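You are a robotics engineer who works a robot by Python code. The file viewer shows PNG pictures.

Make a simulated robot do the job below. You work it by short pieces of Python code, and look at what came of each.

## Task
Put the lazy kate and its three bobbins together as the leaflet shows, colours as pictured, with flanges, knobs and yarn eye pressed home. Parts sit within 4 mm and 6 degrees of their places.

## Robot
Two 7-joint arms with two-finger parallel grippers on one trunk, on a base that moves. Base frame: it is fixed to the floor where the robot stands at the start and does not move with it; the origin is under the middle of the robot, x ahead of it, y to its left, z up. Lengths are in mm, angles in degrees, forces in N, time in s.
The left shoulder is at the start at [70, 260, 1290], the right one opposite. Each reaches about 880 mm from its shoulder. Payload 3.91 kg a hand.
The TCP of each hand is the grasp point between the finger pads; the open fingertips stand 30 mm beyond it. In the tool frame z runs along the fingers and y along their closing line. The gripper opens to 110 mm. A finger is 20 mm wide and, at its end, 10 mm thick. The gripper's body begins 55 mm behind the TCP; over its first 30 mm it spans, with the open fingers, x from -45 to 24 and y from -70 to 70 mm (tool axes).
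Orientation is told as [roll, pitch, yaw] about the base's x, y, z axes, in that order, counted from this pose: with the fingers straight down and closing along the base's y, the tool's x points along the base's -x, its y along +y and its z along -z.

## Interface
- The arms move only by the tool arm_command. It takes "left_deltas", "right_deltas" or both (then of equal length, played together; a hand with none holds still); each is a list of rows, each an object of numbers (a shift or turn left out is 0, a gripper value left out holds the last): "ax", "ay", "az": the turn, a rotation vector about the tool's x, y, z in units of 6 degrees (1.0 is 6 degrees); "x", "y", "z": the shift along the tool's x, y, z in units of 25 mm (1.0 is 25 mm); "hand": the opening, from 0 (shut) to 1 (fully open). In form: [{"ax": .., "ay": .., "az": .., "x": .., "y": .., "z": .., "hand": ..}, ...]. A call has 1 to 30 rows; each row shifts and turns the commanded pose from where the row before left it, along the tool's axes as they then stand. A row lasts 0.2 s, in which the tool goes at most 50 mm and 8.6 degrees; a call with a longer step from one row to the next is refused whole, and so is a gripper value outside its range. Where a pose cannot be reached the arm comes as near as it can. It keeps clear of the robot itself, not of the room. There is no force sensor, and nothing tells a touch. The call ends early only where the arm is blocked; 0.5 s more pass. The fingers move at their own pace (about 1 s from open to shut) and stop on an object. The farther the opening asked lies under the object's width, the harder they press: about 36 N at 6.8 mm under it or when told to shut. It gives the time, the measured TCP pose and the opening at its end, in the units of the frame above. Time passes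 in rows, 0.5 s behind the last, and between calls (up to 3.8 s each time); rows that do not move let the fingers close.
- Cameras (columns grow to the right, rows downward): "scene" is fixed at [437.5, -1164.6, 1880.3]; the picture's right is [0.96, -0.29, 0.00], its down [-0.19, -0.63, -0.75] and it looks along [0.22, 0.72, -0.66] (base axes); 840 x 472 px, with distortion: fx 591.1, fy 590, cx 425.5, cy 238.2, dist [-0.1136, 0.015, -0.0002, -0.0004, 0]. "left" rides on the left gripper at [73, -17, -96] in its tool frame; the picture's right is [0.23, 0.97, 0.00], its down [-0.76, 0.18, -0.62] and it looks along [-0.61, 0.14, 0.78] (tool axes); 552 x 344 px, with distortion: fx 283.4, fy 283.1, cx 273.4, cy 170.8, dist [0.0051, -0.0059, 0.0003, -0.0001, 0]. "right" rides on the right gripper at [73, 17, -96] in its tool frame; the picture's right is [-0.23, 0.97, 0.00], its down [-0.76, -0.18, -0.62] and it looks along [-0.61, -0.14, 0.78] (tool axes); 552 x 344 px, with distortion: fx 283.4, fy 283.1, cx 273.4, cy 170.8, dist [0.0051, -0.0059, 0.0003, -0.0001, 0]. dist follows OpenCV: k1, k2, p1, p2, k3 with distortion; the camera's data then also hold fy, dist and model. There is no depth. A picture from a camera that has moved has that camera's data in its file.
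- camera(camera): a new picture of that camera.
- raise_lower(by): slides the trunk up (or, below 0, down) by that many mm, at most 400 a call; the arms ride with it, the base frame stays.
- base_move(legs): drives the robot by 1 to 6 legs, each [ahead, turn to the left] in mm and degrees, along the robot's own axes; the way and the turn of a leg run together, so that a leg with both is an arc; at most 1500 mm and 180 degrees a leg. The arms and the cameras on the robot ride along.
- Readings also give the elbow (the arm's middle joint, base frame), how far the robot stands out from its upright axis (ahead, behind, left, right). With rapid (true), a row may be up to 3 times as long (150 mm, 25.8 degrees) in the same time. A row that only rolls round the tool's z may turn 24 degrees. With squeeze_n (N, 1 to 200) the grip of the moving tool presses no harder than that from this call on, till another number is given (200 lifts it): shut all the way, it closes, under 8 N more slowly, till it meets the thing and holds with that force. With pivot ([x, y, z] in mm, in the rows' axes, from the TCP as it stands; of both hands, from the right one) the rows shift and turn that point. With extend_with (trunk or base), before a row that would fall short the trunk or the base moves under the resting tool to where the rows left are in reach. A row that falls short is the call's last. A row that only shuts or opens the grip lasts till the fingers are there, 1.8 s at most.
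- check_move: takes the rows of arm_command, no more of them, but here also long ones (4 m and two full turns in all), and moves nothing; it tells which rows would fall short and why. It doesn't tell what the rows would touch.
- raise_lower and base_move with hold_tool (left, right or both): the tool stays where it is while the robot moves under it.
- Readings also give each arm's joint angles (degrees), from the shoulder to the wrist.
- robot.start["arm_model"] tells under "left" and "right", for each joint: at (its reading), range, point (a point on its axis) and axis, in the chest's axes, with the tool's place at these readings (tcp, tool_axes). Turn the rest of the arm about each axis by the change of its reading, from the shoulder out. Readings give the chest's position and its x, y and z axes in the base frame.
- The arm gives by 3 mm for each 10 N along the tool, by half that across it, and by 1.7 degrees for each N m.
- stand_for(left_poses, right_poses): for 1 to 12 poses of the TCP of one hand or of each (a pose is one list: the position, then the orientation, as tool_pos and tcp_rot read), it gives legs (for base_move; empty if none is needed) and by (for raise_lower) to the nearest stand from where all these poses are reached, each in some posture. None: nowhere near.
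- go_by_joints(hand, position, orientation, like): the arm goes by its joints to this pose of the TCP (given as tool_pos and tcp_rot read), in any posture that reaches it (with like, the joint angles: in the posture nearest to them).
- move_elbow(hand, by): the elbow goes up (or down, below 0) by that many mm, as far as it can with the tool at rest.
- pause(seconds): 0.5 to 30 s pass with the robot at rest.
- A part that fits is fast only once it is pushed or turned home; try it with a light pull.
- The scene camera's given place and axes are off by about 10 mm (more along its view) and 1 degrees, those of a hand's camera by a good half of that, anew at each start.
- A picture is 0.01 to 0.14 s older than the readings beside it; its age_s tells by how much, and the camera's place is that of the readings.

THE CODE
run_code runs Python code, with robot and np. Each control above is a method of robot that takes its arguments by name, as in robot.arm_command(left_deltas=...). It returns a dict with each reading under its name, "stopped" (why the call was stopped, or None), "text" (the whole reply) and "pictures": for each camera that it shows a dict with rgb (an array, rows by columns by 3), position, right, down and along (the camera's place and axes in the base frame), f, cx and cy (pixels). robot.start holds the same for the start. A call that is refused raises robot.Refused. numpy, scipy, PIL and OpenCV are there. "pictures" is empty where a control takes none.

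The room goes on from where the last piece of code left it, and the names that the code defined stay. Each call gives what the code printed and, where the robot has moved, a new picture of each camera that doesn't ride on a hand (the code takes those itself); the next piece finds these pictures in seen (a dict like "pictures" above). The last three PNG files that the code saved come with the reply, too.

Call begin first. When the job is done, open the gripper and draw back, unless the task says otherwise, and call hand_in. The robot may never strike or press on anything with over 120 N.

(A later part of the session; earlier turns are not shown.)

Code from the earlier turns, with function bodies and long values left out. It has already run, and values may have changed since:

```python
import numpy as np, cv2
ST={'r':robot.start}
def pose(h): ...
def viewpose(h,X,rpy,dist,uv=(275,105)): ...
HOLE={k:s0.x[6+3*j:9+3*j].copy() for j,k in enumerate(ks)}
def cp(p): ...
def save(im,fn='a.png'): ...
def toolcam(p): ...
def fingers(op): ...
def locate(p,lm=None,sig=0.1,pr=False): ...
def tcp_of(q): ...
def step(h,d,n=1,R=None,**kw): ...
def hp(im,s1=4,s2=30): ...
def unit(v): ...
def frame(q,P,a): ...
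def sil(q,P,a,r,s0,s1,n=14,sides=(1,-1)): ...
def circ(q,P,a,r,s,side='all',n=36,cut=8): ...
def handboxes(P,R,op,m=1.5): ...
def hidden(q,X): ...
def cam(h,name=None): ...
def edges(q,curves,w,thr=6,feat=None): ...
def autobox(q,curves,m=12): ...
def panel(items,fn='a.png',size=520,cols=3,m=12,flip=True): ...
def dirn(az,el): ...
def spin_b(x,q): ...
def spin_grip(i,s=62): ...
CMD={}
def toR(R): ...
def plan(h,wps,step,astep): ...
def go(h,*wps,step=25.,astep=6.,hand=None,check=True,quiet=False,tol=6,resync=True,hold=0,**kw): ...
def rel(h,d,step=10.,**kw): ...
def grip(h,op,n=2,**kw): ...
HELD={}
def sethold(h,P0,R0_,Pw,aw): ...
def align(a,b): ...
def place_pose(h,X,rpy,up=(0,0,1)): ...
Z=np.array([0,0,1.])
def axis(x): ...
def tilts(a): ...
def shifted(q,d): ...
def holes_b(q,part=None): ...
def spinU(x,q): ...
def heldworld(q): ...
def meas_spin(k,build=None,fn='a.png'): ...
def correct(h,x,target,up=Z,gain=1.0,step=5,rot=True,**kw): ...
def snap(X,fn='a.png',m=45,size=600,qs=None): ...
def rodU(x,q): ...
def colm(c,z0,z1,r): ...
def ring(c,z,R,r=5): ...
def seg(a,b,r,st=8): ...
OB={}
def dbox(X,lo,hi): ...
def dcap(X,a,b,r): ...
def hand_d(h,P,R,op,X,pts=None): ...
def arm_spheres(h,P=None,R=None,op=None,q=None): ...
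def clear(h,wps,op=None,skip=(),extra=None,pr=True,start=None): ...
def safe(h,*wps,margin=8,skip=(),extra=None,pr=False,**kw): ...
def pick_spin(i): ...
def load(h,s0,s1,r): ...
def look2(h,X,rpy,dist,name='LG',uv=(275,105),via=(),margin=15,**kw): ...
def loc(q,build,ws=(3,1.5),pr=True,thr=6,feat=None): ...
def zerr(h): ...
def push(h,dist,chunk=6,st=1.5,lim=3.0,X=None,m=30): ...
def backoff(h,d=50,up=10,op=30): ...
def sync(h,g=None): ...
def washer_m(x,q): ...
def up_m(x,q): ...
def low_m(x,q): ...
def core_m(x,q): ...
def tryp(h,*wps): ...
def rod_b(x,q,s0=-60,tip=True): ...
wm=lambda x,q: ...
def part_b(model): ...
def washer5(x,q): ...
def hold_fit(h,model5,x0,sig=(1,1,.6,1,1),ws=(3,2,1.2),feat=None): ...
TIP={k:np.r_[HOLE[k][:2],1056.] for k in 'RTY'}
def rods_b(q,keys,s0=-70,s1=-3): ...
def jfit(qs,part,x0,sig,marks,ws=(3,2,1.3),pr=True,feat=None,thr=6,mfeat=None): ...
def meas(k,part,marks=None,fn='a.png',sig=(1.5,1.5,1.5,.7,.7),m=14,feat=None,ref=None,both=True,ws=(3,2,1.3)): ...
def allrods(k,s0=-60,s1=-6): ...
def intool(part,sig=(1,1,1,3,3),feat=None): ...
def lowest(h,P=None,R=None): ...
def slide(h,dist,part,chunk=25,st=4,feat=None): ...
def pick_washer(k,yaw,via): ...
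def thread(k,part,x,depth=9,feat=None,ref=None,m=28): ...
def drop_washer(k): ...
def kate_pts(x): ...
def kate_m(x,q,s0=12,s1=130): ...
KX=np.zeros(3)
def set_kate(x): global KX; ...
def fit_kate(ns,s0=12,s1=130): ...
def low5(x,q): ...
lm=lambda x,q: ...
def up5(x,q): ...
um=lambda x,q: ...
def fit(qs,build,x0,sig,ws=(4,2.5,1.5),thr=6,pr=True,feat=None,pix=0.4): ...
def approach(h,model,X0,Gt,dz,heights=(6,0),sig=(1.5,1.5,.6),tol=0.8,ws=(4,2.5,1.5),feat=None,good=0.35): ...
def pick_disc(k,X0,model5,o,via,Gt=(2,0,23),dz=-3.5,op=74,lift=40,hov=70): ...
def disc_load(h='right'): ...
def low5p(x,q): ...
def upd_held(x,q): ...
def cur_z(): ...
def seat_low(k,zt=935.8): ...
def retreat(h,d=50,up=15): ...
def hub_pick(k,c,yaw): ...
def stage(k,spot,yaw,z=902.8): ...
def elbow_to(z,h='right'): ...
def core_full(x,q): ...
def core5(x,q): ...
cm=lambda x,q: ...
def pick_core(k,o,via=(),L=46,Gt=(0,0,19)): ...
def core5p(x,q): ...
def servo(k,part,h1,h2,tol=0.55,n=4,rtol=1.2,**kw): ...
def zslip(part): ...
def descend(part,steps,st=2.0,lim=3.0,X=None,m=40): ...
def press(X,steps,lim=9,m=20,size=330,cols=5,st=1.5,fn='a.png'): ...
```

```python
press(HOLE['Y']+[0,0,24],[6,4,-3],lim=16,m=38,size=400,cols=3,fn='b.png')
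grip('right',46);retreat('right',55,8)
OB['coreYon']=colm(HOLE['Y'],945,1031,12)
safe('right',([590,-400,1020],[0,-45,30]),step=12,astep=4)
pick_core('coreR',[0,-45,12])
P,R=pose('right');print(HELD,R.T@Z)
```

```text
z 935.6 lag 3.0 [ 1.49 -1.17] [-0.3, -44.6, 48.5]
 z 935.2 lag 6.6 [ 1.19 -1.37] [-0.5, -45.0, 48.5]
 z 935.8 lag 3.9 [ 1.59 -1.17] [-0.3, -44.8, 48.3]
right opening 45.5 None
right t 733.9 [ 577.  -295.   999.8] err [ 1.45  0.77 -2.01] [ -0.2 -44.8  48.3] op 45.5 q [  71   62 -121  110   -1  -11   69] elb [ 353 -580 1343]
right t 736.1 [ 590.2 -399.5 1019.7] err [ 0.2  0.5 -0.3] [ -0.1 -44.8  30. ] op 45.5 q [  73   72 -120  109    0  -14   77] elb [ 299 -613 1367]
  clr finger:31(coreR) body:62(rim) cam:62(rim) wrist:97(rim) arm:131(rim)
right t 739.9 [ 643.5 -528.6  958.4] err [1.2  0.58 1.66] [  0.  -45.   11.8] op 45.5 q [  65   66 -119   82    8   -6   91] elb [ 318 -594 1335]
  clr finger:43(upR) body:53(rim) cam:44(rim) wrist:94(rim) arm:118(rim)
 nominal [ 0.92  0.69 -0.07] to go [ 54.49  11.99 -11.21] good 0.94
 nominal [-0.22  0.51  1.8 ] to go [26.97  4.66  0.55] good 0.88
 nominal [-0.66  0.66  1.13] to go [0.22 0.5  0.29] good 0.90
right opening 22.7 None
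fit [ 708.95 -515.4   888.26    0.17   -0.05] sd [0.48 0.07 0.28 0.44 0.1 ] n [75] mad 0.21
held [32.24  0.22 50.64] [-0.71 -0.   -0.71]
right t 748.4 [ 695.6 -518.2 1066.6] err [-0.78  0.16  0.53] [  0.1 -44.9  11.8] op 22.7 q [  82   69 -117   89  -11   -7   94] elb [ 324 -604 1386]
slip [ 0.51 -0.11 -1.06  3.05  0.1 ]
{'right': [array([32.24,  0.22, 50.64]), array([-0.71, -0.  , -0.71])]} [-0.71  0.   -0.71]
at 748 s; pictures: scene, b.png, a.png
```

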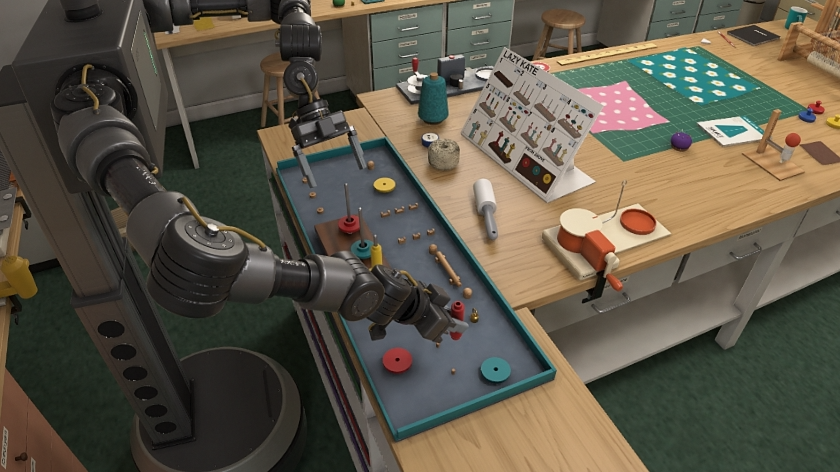

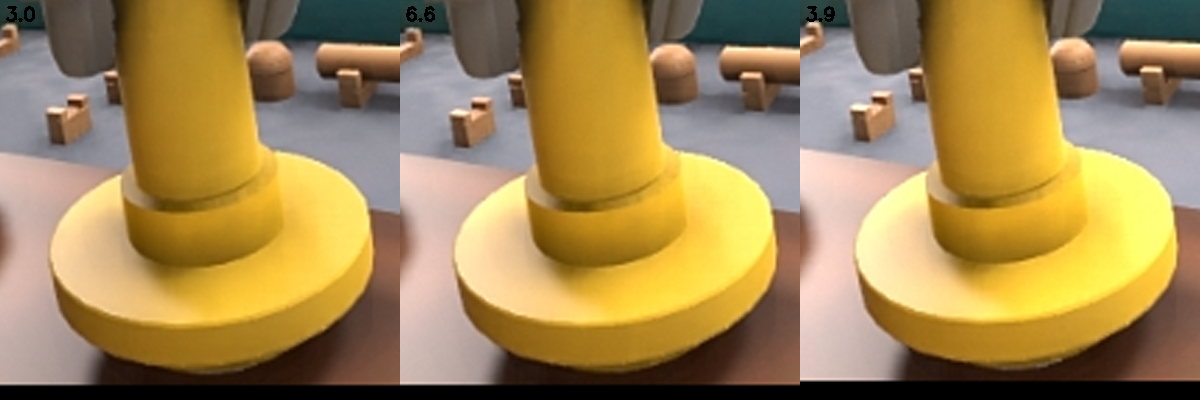

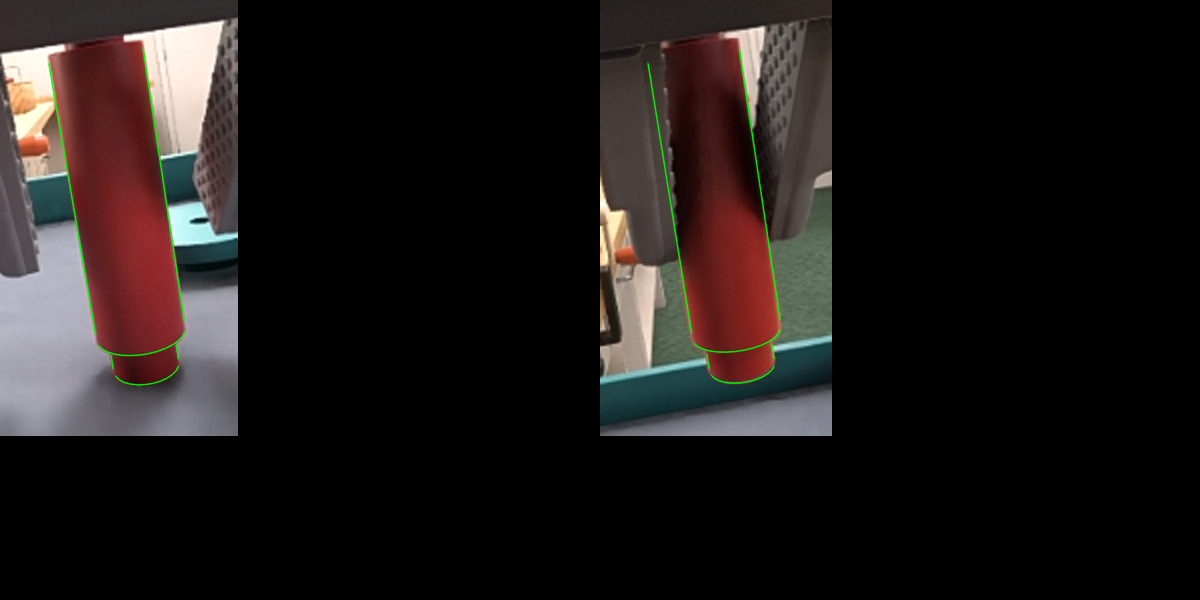

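```python
safe('left',([660,160,1250],[0,-30,-105]),step=25)
safe('right',([580,-400,1170],[0,-45,30]),step=14,astep=4,extra=load('right',0,95,12))
for k in 'RT':
  for yw in (10,20,25,30,35):
    Pp,Rp=place_pose('right',TIP[k]+[0,0,8],[0,-45,yw]);print(k,yw,tryp('right',(Pp+[0,0,35],Rp),(Pp-[0,0,140],Rp))[:100],end='');clear('right',[(Pp-[0,0,130],Rp)],46,skip=['rod'+k],start=(Pp,Rp))
```

```text
left t 751.4 [ 661.8  160.5 1249.3] err [ 1.8  0.5 -0.7] [   0.3  -30.2 -105. ] op 110.1 q [ 103   33 -100   89  -64   32   49] elb [ 496  440 1494]
right t 754.5 [ 580.1 -398.9 1169. ] err [ 0.1  1.1 -1. ] [ -0.4 -44.9  30.2] op 22.7 q [  95   84 -111  125  -31  -13   91] elb [ 240 -632 1415]
R 10 right hand would fall short: row 9, 10, 11, 12 (row 9: joint 3, 7 at its end (1 is at the shoulder);  clr finger:22(lowRon) body:30(rodT) cam:95(rim) wrist:92(rodT) arm:124(rodT)
R 20 right hand would fall short: row 10, 11, 12 (row 10: joint 3, 7 at its end (1 is at the shoulder); s  clr finger:22(lowRon) body:24(rodT) cam:95(rim) wrist:78(rodT) arm:110(rodT)
R 25 right hand would fall short: row 12 (row 12: joint 5, 7 at its end (1 is at the shoulder); short by   clr finger:22(lowRon) body:21(rodT) cam:94(rim) wrist:71(rodT) arm:101(rodT)
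R 30 every row is in reach  clr finger:22(lowRon) body:18(rodT) cam:93(rim) wrist:64(rodT) arm:95(rodT)
R 35 every row is in reach  clr finger:22(lowRon) body:14(rodT) cam:92(rim) wrist:57(rodT) arm:88(rodT)
T 10 right hand would fall short: row 8, 9 (row 8: joint 3, 7 at its end (1 is at the shoulder); short by  clr finger:22(lowTon) body:31(rodY) cam:95(rim) wrist:92(rodY) arm:121(rodY)
T 20 every row is in reach  clr finger:22(lowTon) body:24(rodY) cam:95(rim) wrist:79(rodY) arm:110(rodY)
T 25 every row is in reach  clr finger:22(lowTon) body:21(coreYon) cam:94(rim) wrist:72(rodY) arm:103(rodY)
T 30 every row is in reach  clr finger:22(lowTon) body:15(coreYon) cam:94(rim) wrist:64(rodY) arm:96(rodY)
T 35 every row is in reach  clr finger:22(lowTon) body:8(coreYon) cam:92(rim) wrist:57(rodY) arm:88(rodY)
at 755 s; pictures: scene
```

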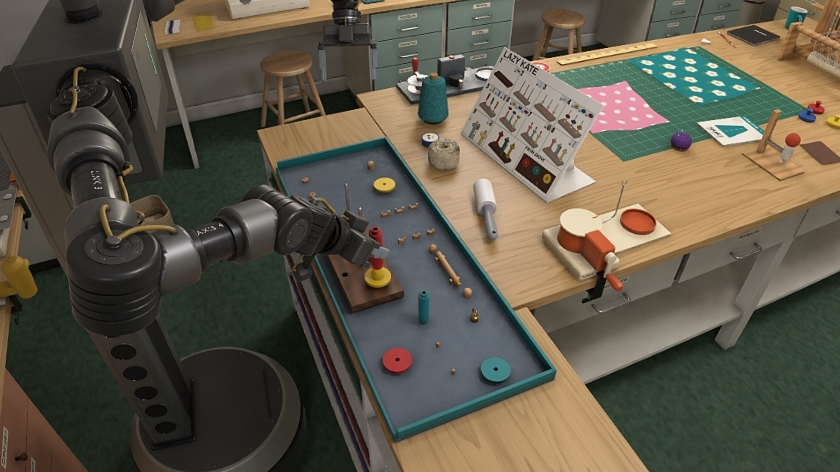

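```python
def place_core(k,yaw,lyaw,via=()):
    Pp,Rp=place_pose('right',TIP[k]+[0,0,8],[0,-45,yaw])
    safe('right',*via,(Pp+[0,0,38],Rp),step=12,astep=4,hold=2,extra=load('right',0,95,12),pr=True)
    look2('left',TIP[k]+[0,0,15],[0,-38,lyaw],280,pr=True)
    go('right',(Pp,Rp),step=6,hold=2)
    t=tryp('right',(Pp-[0,0,140],Rp));assert 'every' in t,t
    kw=dict(marks=allrods(k,-60,-5),sig=(1.5,1.5,1.5,1.2,1.2))
    x,Q=meas(k,core5p,**kw);upd_held(x,Q[0])
    x=servo(k,core5p,4,2.7,rtol=0.4,**kw);assert np.hypot(*(x[:2]-TIP[k][:2]))<0.9
    d=-(x[:2]-TIP[k][:2])*.6
    assert descend(core5,[[d[0],d[1],-3],3,3,5],st=1.5,X=TIP[k],lim=3.5)
    D=cur_z()-949;assert descend(core5,[D/5]*5,st=3,lim=4.5)
place_core('R',35,-102)
```

```text
clr finger:75(rodR) body:127(rodT) cam:167(rodT) wrist:172(rodT) arm:211(rodT) load:32(rodR)
right t 761.2 [ 590.3  -51.3 1160.3] err [ 3.17  1.22 -0.28] [  0.  -45.   34.9] op 22.7 q [  96   21 -114  128  -47  -49  148] elb [ 530 -370 1450]
  clr finger:90(other) body:102(other) cam:214(other) wrist:146(other) arm:181(other)
left t 762.7 [ 609.9   86.5 1169. ] err [-2.61 -0.21  0.91] [   0.   -38.1 -102.1] op 110.1 q [ 88  33 -96 100 -52  18  60] elb [ 505  442 1409]
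right t 765.2 [ 587.6  -52.  1122.1] err [ 0.47  0.52 -0.48] [  0.1 -44.9  34.9] op 22.7 q [  90   22 -116  125  -40  -53  138] elb [ 530 -376 1414]
jfit sd [0.19 0.13 0.45 0.18 0.14] cams [ 0.47  0.08 -0.18 -0.89  0.42  0.27] n [(74, 23), (111, 29)]
pred [ 0.41  0.87  7.55  0.25 -0.05] meas [1.47 1.19 7.01 0.18 0.07]
   in tool [32.07  0.09 51.34] held [32.24  0.22 50.64]
jfit sd [0.19 0.14 0.45 0.18 0.14] cams [ 0.48  0.08 -0.23 -0.86  0.49  0.27] n [(75, 23), (112, 29)]
pred [0.99 1.11 7.17 0.19 0.07] meas [1.49 1.2  6.92 0.28 0.09]
   in tool [32.08  0.1  51.38] held [32.07  0.09 51.34]
jfit sd [0.2  0.14 0.45 0.18 0.14] cams [-0.24 -0.18 -0.36 -1.02  0.07  0.4 ] n [(76, 30), (100, 30)]
pred [0.54 0.02 5.31 0.14 0.06] meas [ 0.25 -0.22  5.04  0.12  0.09]
   in tool [32.03  0.09 51.22] held [32.07  0.09 51.34]
 z 1058.0 slip -0.1 good 0.78 lag 0.4 [1.21 1.69]
 z 1054.4 slip -0.1 good 0.77 lag 0.9 [1.51 2.39]
 z 1050.8 slip -0.2 good 0.78 lag -0.2 [1.51 1.49]
 z 1046.4 slip -0.2 good 0.79 lag -0.4 [1.91 1.59]
 z 1026.4 slip -0.1 good 0.73 lag -0.1 [0.81 1.29]
 z 1007.0 slip -0.1 good 0.76 lag -1.1 [ 0.81 -0.01]
 z 987.3 slip 0.0 good 0.82 lag -0.7 [1.71 1.89]
 z 968.7 slip 0.1 good 0.88 lag -0.2 [1.21 1.49]
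 z 948.4 slip -0.0 good 0.85 lag -0.2 [0.51 2.29]
at 778 s; pictures: scene, a.png, b.png
```

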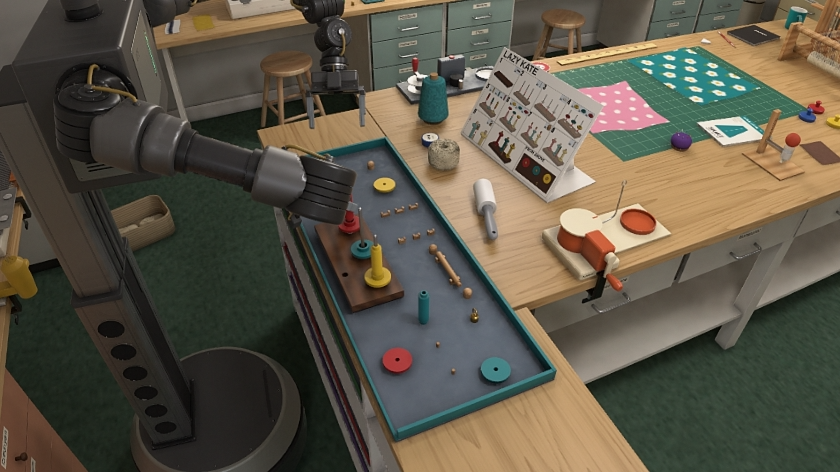

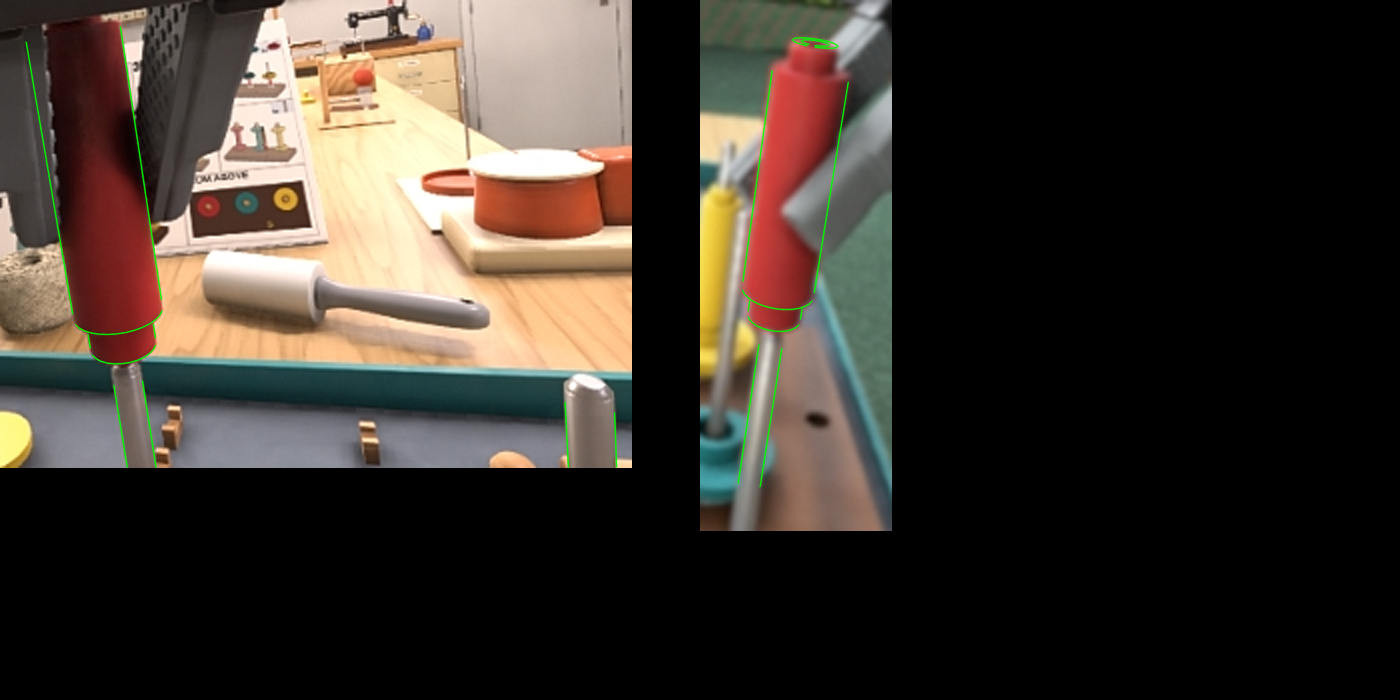

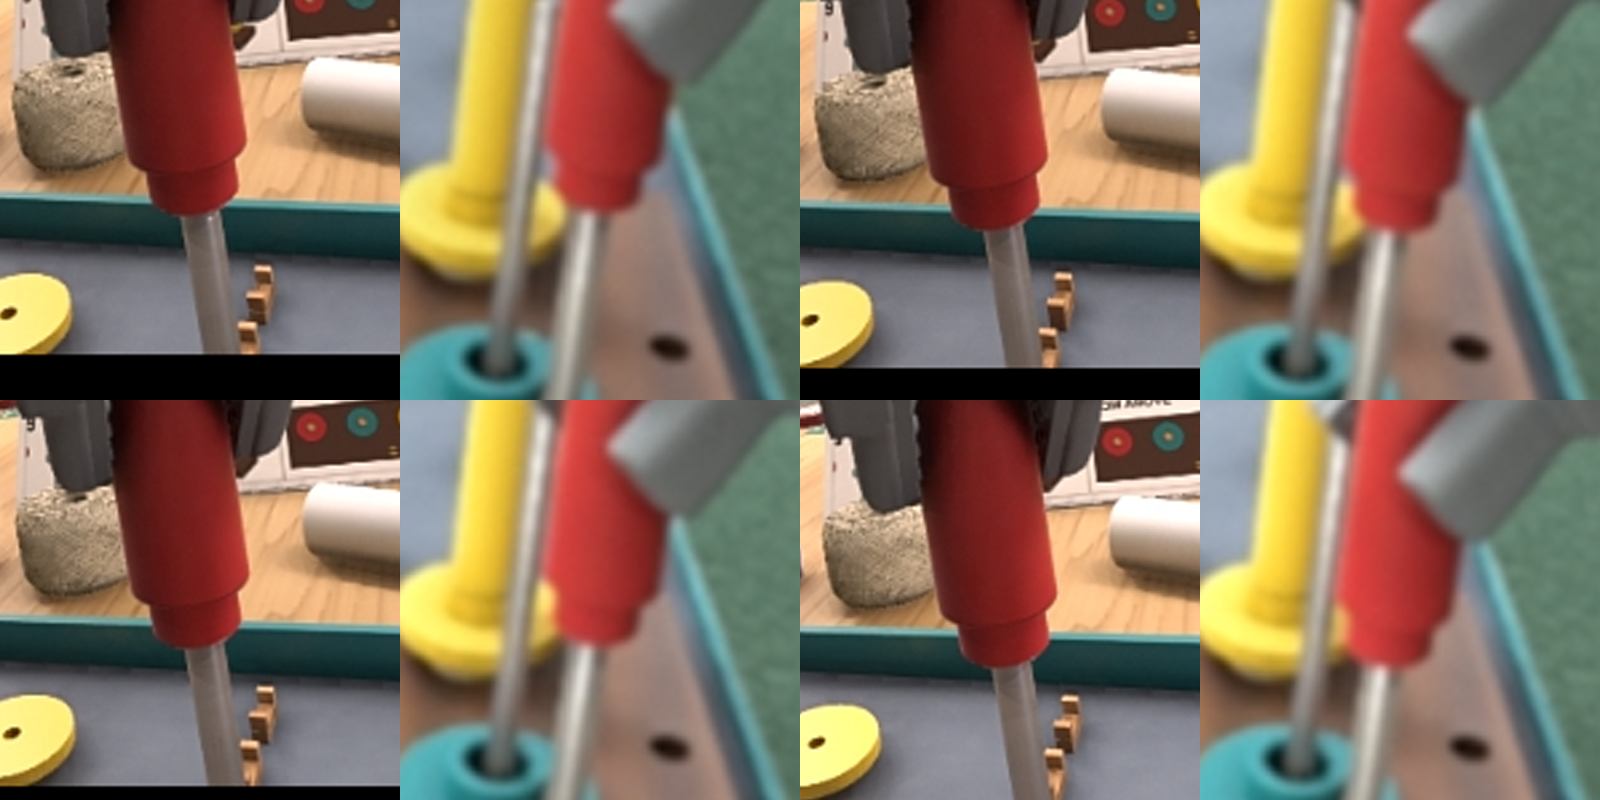

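```python
press(HOLE['R']+[0,0,28],[4,4,3,3,3,3],lim=6,m=25,size=330,cols=3)
e=zerr('right');print(e);rel('right',[0,0,max(0,e-0.5)],step=3,tol=25)
grip('right',46);retreat('right',55,8);OB['coreRon']=colm(HOLE['R'],945,1031,12)
```

```text
z 944.7 lag 0.7 [ 1.71 -0.11] [0.0, -45.0, 34.9]
 z 940.6 lag -0.2 [1.01 1.29] [0.0, -44.9, 34.9]
 z 938.2 lag 0.8 [0.51 1.29] [0.0, -44.9, 34.9]
 z 935.2 lag 0.2 [0.11 0.49] [0.1, -45.2, 34.8]
 z 935.4 lag 2.9 [-0.19  0.49] [-0.1, -45.3, 34.8]
 z 934.5 lag 5.0 [1.01 0.59] [-0.2, -45.6, 34.8]
4.950059179085315
right t 783.5 [586.8 -52.7 993.1] err [1.31 0.89 0.7 ] [ -0.1 -45.3  35. ] op 22.7 q [  72   24 -123  111   -3  -54  101] elb [ 502 -392 1296]
right opening 45.8 None
right t 786.8 [ 540.7  -83.9 1001. ] err [0.21 0.99 0.96] [ -0.4 -44.8  35.1] op 45.8 q [  68   31 -124  120    6  -59   88] elb [ 474 -432 1281]
at 787 s; pictures: scene, a.png
```

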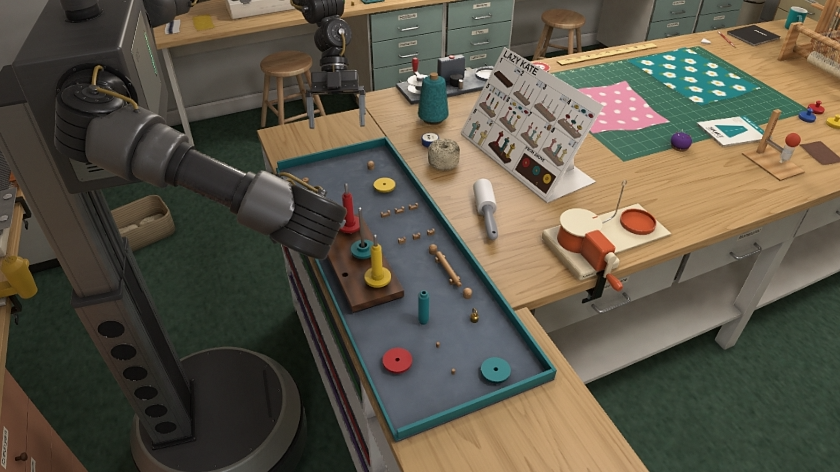

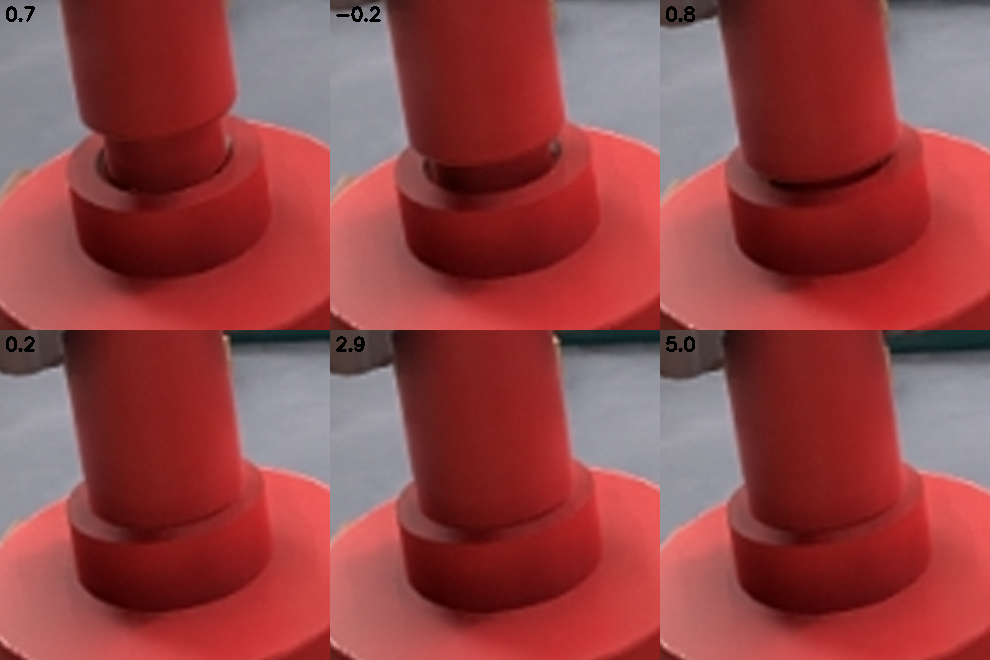

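```python
safe('right',([510,-105,1005],[0,-45,35]),([520,-330,1005],[0,-45,30]),([570,-400,1000],[0,-45,25]),step=11,astep=3,pr=True)
pick_core('coreT',[0,-45,22])
P,R=pose('right');print(HELD,R.T@Z);HELD['right']=[np.array([32.4,0.15,51.1]),R.T@Z]
```

```text
clr finger:46(coreRon) body:45(rodT) cam:129(rim) wrist:108(rodT) arm:144(rodT)
  clr finger:51(coreYon) body:73(rodT) cam:146(rim) wrist:130(rodT) arm:168(rodT)
  clr finger:67(kate) body:118(rim) cam:129(rim) wrist:148(rim) arm:188(rim)
right t 794.3 [ 569.4 -400.3  997.5] err [-0.6 -0.3 -2.5] [  0.5 -45.   24.8] op 45.8 q [  66   72 -118  110    6  -18   77] elb [ 289 -614 1352]
  clr finger:35(coreT) body:76(upR) cam:61(rim) wrist:97(rim) arm:130(rim)
right t 796.5 [ 628.3 -390.   957.7] err [0.   1.01 0.96] [  0.2 -45.2  21.9] op 45.8 q [  64   62 -118   97    7  -18   83] elb [ 344 -582 1319]
  clr finger:51(upR) body:57(coreYon) cam:44(rim) wrist:90(upR) arm:118(rim)
 nominal [ 1.42 -0.09  0.22] to go [ 52.95  19.5  -10.52] good 0.90
 nominal [ 0.5  -0.21  0.94] to go [24.59 10.94  1.28] good 0.87
 nominal [ 0.12 -1.06  0.2 ] to go [1.13 0.27 0.66] good 0.82
 nominal [-0.08 -0.57  0.04] to go [-0.57  0.42 -0.05] good 0.81
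right opening 22.3 None
fit [ 691.71 -365.63  887.29    1.63    0.27] sd [0.4  0.11 0.24 0.85 0.16] n [77] mad 0.16
held [33.5   0.16 50.3 ] [-0.73 -0.   -0.68]
right t 806.1 [ 681.6 -369.5 1067.2] err [ 0.59  1.29 -0.95] [  0.2 -45.2  21.8] op 22.3 q [  79   63 -112  104  -13  -20   93] elb [ 361 -586 1377]
slip [-0.91 -0.1  -0.01  2.36  0.1 ]
{'right': [array([33.5 ,  0.16, 50.3 ]), array([-0.73, -0.  , -0.68])]} [-0.71  0.   -0.7 ]
at 806 s; pictures: scene, a.png
```

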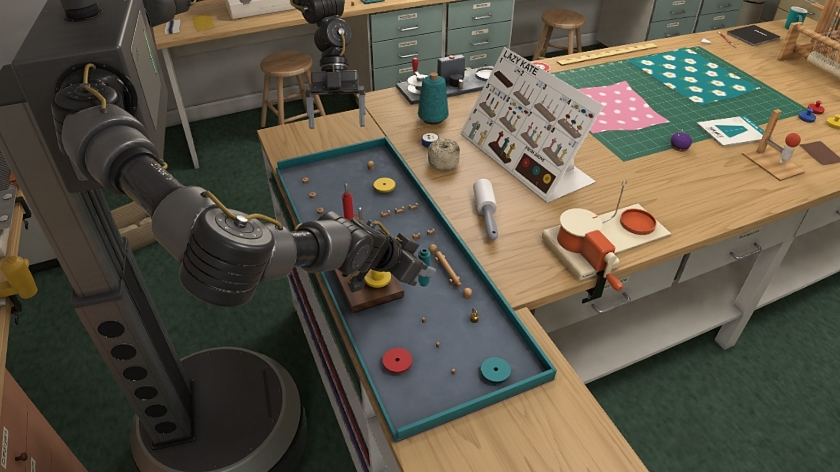

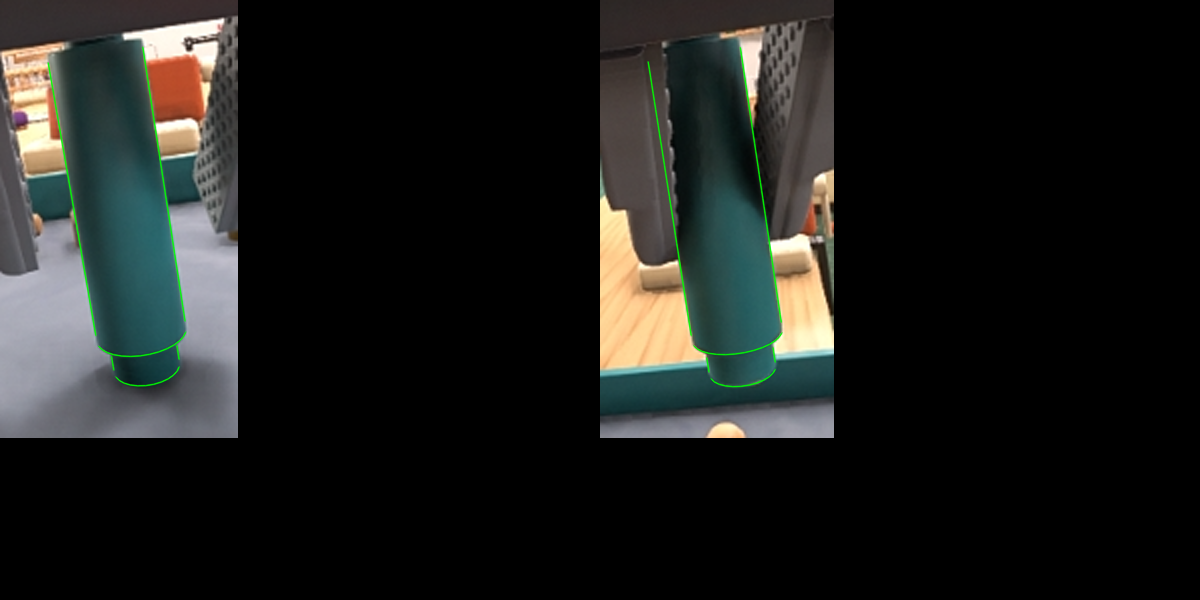

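```python
place_core('T',26,-116,via=[([620,-350,1175],[0,-45,26])])
```

```text
clr finger:101(rodY) body:92(rodY) cam:154(rodY) wrist:147(rodY) arm:182(rodY) load:98(rodY)
  clr finger:75(rodT) body:132(rodY) cam:170(rodT) wrist:176(rodT) arm:217(rodY) load:32(rodT)
right t 812.6 [ 599.5 -151.6 1161.4] err [ 2.26 -0.85  0.4 ] [  0.  -44.9  25.7] op 22.3 q [  94   36 -113  132  -46  -51  143] elb [ 491 -467 1443]
  clr finger:89(rodR) body:109(other) cam:207(rodR) wrist:153(other) arm:188(other)
left t 813.9 [ 653.6  -20.8 1168. ] err [-1.64 -0.39 -0.09] [   0.   -38.1 -115.9] op 110.1 q [  90   11 -101   72  -54   33   44] elb [ 548  296 1426]
right t 816.3 [ 598.5 -149.7 1122.6] err [ 1.26  1.05 -0.4 ] [  0.5 -45.   25.3] op 22.3 q [  86   38 -112  129  -37  -54  130] elb [ 481 -473 1393]
jfit sd [0.22 0.12 0.45 0.21 0.13] cams [ 0.8  -0.07  0.43  0.98  0.31 -0.24] n [(58, 46), (112, 25)]
pred [ 0.61  0.88  7.28  0.19 -0.09] meas [ 3.15  1.    6.06 -0.3  -0.62]
   in tool [32.45 -0.33 53.47] held [32.4   0.15 51.1 ]
jfit sd [0.21 0.12 0.45 0.2  0.13] cams [ 0.77 -0.07  0.29  1.03  0.4  -0.33] n [(58, 46), (111, 24)]
pred [ 2.3   1.17  5.57 -0.28 -0.6 ] meas [ 3.12  1.01  5.86 -0.03 -0.56]
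   in tool [32.48 -0.32 53.5 ] held [32.45 -0.33 53.47]
jfit sd [0.22 0.12 0.45 0.19 0.15] cams [-0.06 -0.21  0.46  1.02  0.33 -0.53] n [(59, 56), (111, 23)]
pred [-0.36 -0.19  3.95 -0.19 -0.1 ] meas [-0.3  -0.48  4.42 -0.1  -0.06]
   in tool [32.4  -0.36 53.53] held [32.45 -0.33 53.47]
jfit sd [0.22 0.12 0.45 0.19 0.14] cams [-0.14 -0.55  0.45  1.09  0.65 -0.56] n [(63, 58), (105, 28)]
pred [ 0.71  1.45  1.35 -0.24 -0.21] meas [0.43 0.67 2.01 0.2  0.02]
   in tool [32.46 -0.36 53.18] held [32.45 -0.33 53.47]
jfit sd [0.22 0.12 0.45 0.2  0.13] cams [ 0.07  0.5   0.26  1.02  0.52 -0.31] n [(72, 56), (108, 23)]
pred [-0.4  -1.21  3.56 -0.2  -0.2 ] meas [-0.2  -0.83  3.88 -0.29 -0.15]
   in tool [32.37 -0.41 53.48] held [32.45 -0.33 53.47]
jfit sd [0.22 0.12 0.45 0.2  0.13] cams [-0.03 -0.01  0.4   1.08  0.54 -0.47] n [(72, 62), (103, 25)]
pred [-0.96 -0.15  2.08 -0.2  -0.18] meas [-0.81 -0.27  2.51 -0.27 -0.12]
   in tool [32.37 -0.42 53.55] held [32.45 -0.33 53.47]
 z 1054.4 slip 0.0 good 0.76 lag -2.4 [ 2.01 -0.55]
 z 1051.0 slip 0.0 good 0.76 lag -1.9 [ 2.61 -1.15]
 z 1048.2 slip 0.0 good 0.84 lag -2.5 [1.71 0.75]
 z 1043.4 slip -0.1 good 0.84 lag -1.5 [1.01 0.35]
 z 1025.5 slip -0.0 good 0.67 lag -0.2 [1.51 0.75]
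 z 1005.1 slip -0.1 good 0.77 lag -1.9 [2.41 1.45]
 z 985.9 slip -0.0 good 0.79 lag -1.1 [3.11 2.25]
 z 967.1 slip -0.0 good 0.76 lag -0.9 [4.21 1.35]
 z 947.4 slip -0.0 good 0.83 lag -0.5 [4.51 1.85]
at 832 s; pictures: scene, a.png, b.png
```

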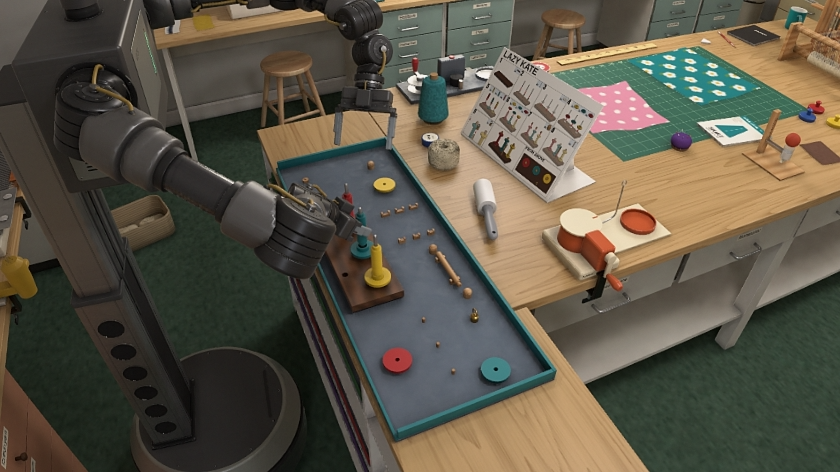

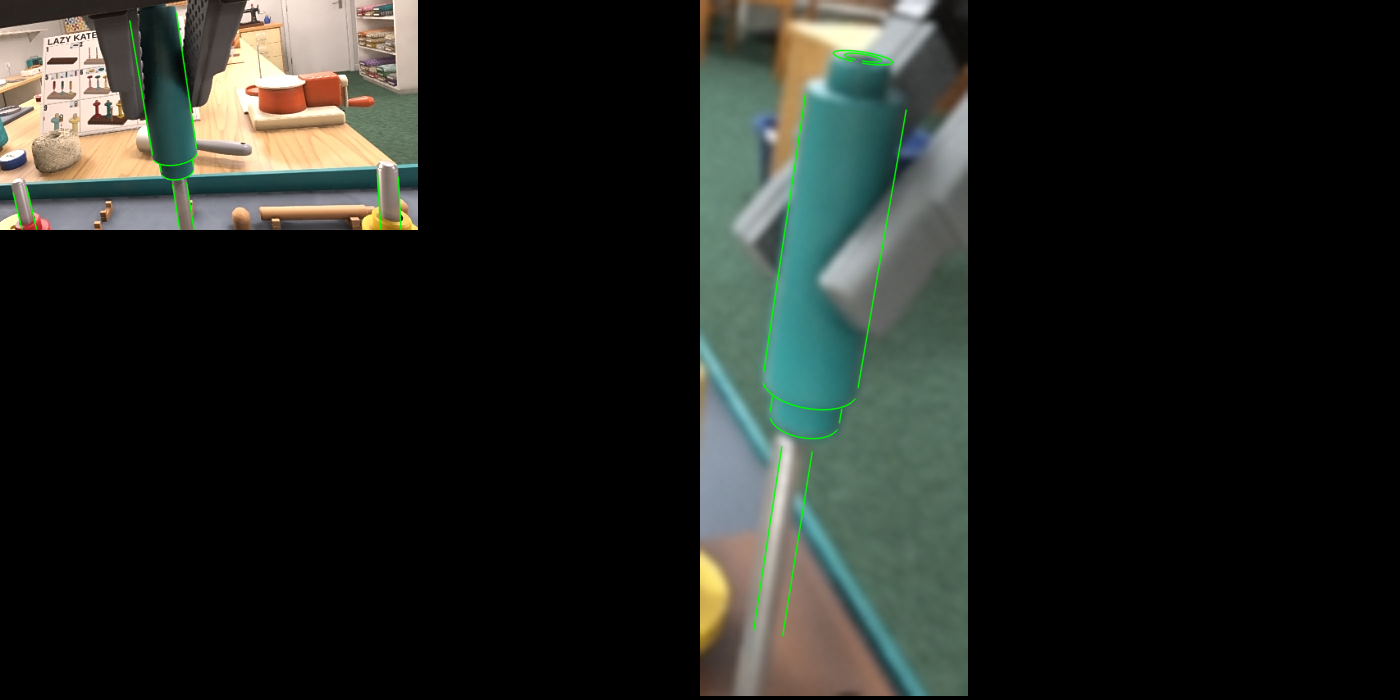

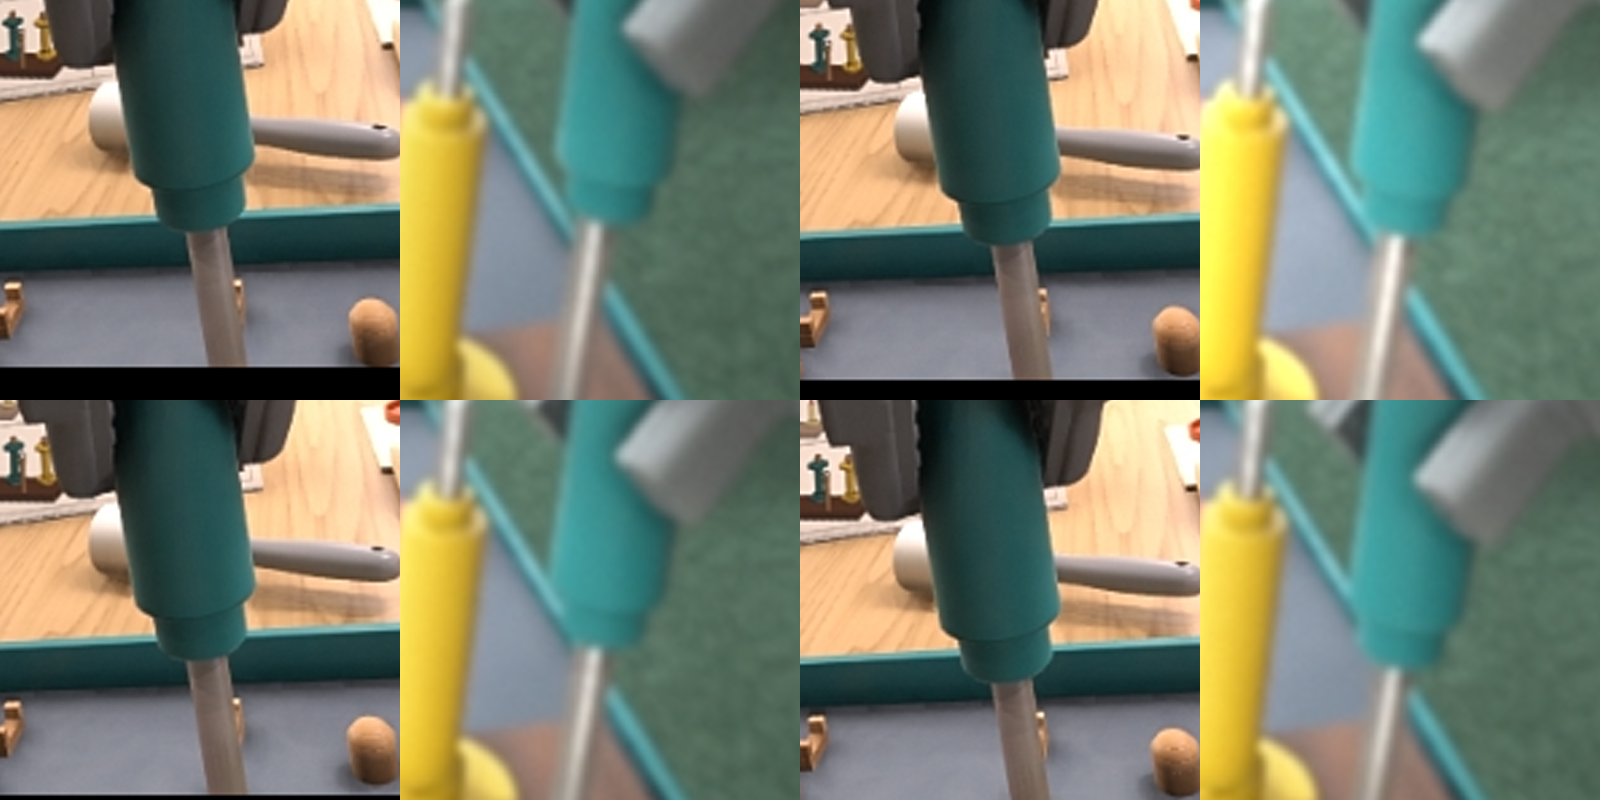

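```python
import inspect
rel('right',[2.5,1,0],step=1.5,hold=1,tol=25)
press(HOLE['T']+[0,0,28],[4,4,3,3,3],lim=6,m=25,size=330,cols=3)
```

```text
right t 832.3 [ 601.1 -148.2 1007.2] err [ 3.91  1.35 -2.57] [  0.  -44.8  26.2] op 22.3 q [  67   39 -114  116   -5  -53   95] elb [ 450 -478 1294]
 z 943.7 lag -2.1 [4.11 1.95] [-0.1, -44.8, 26.2]
 z 941.2 lag 0.3 [2.51 0.35] [0.0, -44.8, 26.2]
 z 937.5 lag -0.7 [3.31 1.35] [-0.1, -44.8, 26.2]
 z 933.5 lag -1.9 [3.71 0.75] [-0.1, -44.7, 26.4]
 z 933.9 lag 0.8 [3.41 0.55] [-0.1, -45.0, 26.1]
at 837 s; pictures: scene, a.png
```

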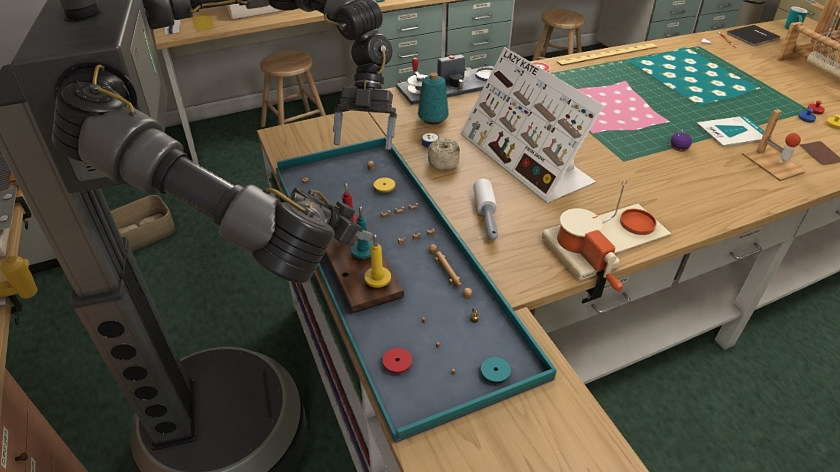

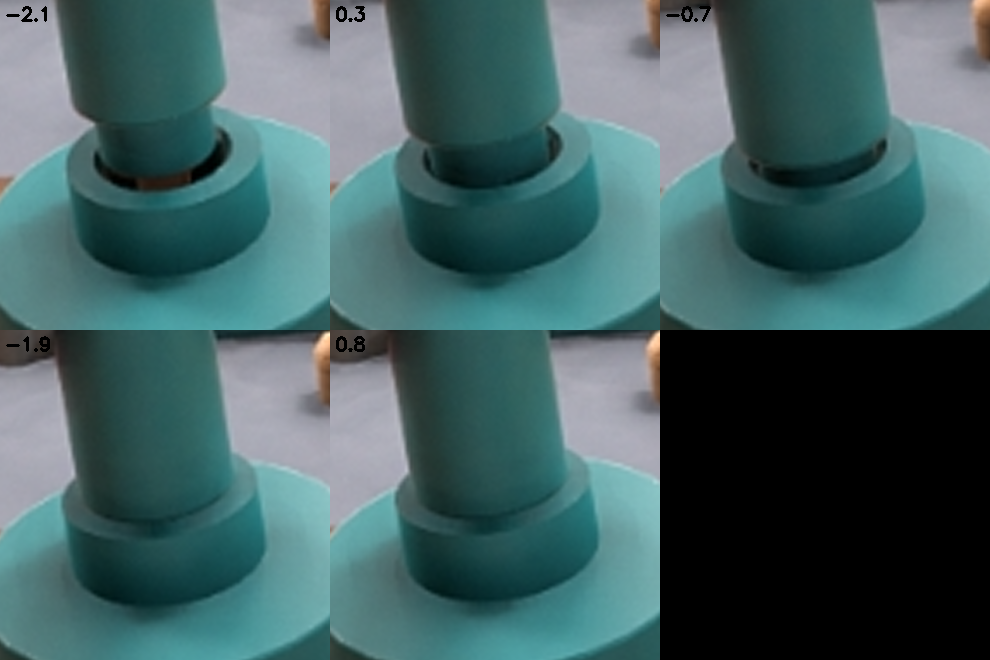

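```python
press(HOLE['T']+[0,0,28],[3,2],lim=6,m=25,size=330,cols=2,fn='b.png')
lag=zerr('right');d=(pose('right')[0]-CMD['right'][0])
rel('right',[d[0]*.6,d[1]*.6,lag],step=1.5,hold=1,tol=25)
grip('right',46); retreat('right',55,8); OB['coreTon']=colm(HOLE['T'],945,1031,12)
snap(HOLE['T']+[0,0,70],'a.png',m=130,size=700)
print(OB.keys())
```

```text
z 934.5 lag 5.3 [1.81 1.45] [-0.2, -45.2, 26.1]
 z 934.5 lag 7.3 [1.81 1.35] [-0.2, -45.3, 26.0]
right t 839.2 [ 599.3 -148.5  994.7] err [ 1.02  0.24 -0.4 ] [ -0.1 -44.9  26.2] op 22.2 q [  66   38 -115  114   -2  -53   93] elb [ 450 -476 1288]
right opening 46.1 None
right t 842.6 [ 552.1 -173.6 1000.4] err [-0.06 -1.44 -1.78] [ -0.1 -44.8  26.2] op 46.1 q [  62   44 -118  122   11  -56   80] elb [ 417 -507 1277]
dict_keys(['upR', 'upT', 'upY', 'knobA', 'knobB', 'knobC', 'eye', 'post', 'rodR', 'rim', 'kate', 'far', 'rodT', 'rodY', 'lowTon', 'lowYon', 'lowRon', 'coreYon', 'coreRon', 'coreTon'])
at 843 s; pictures: scene, b.png, a.png
```

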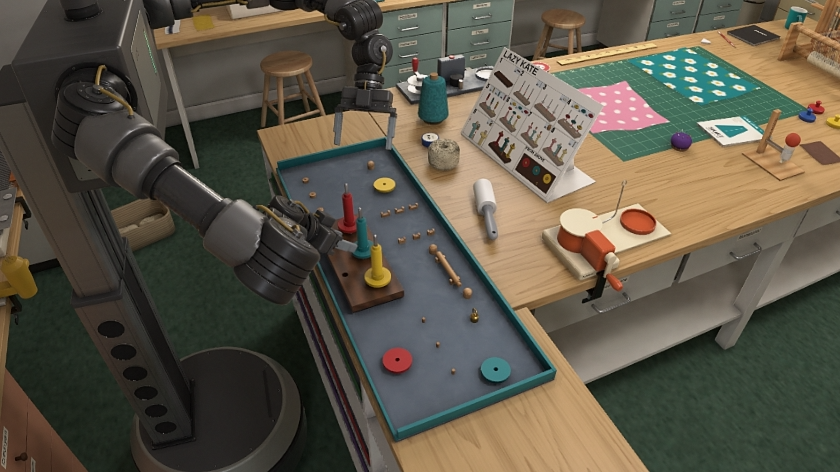

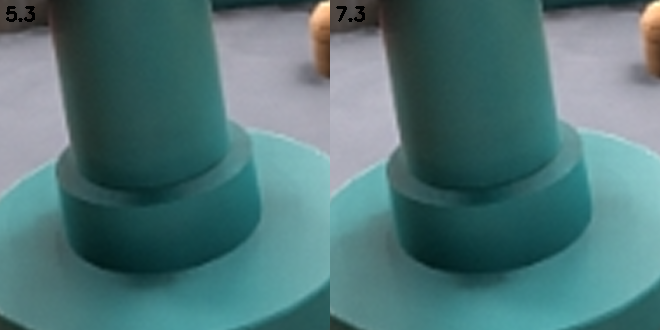

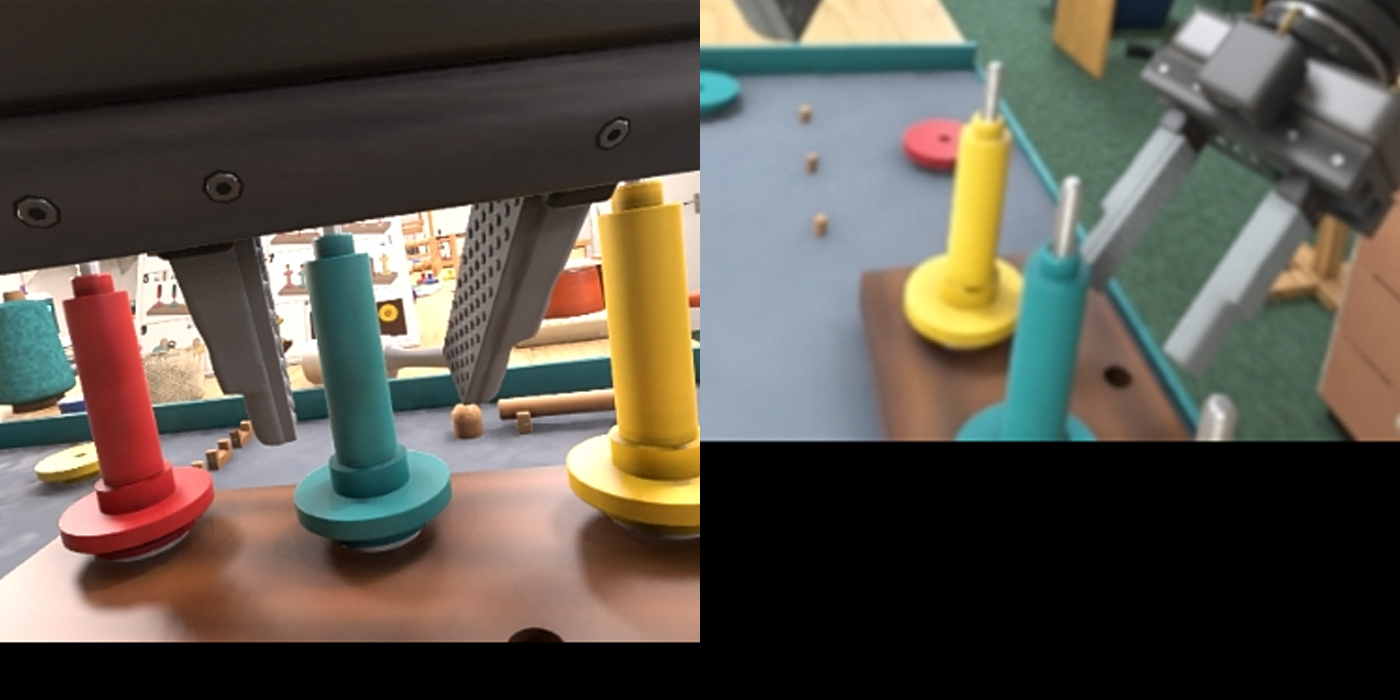

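```python
print(KX)
o=[0,-40,26]
P=viewpose('right',TIP['T']+[0,0,-40],o,235,(275,120));print(P)
safe('right',(CMD['right'][0]+[-15,-7,20],None),(P,o),step=14,hold=2,pr=True)
cam('right','KR');cam('left','KL')
K0=np.array(KX)
Q=fit_kate(['KR','KL'],118,135)
print(KX-K0)
panel([(q,kate_m(KX,q,118,135)) for q in Q],size=800,m=20)
```

```text
[-0.37 -0.66 -0.19]
[ 518.76 -181.87 1076.69]
  clr finger:37(coreTon) body:55(rodY) cam:137(rim) wrist:117(rodY) arm:153(rodY)
  clr finger:48(coreTon) body:78(rodY) cam:167(rim) wrist:136(rodY) arm:174(rodY)
right t 844.7 [ 519.3 -180.7 1077.2] err [0.54 1.17 0.51] [  0.1 -40.2  26. ] op 46.1 q [  86   40 -127  138  -26  -63  126] elb [ 470 -491 1382]
jfit sd [0.47 0.52 0.09] cams [ 1.01 -0.1   0.   -1.06  0.09 -0.26] n [(118, 0), (75, 0)]
kate [ 0.94 -0.56  0.28]
[1.31 0.1  0.47]
at 845 s; pictures: scene, a.png
```

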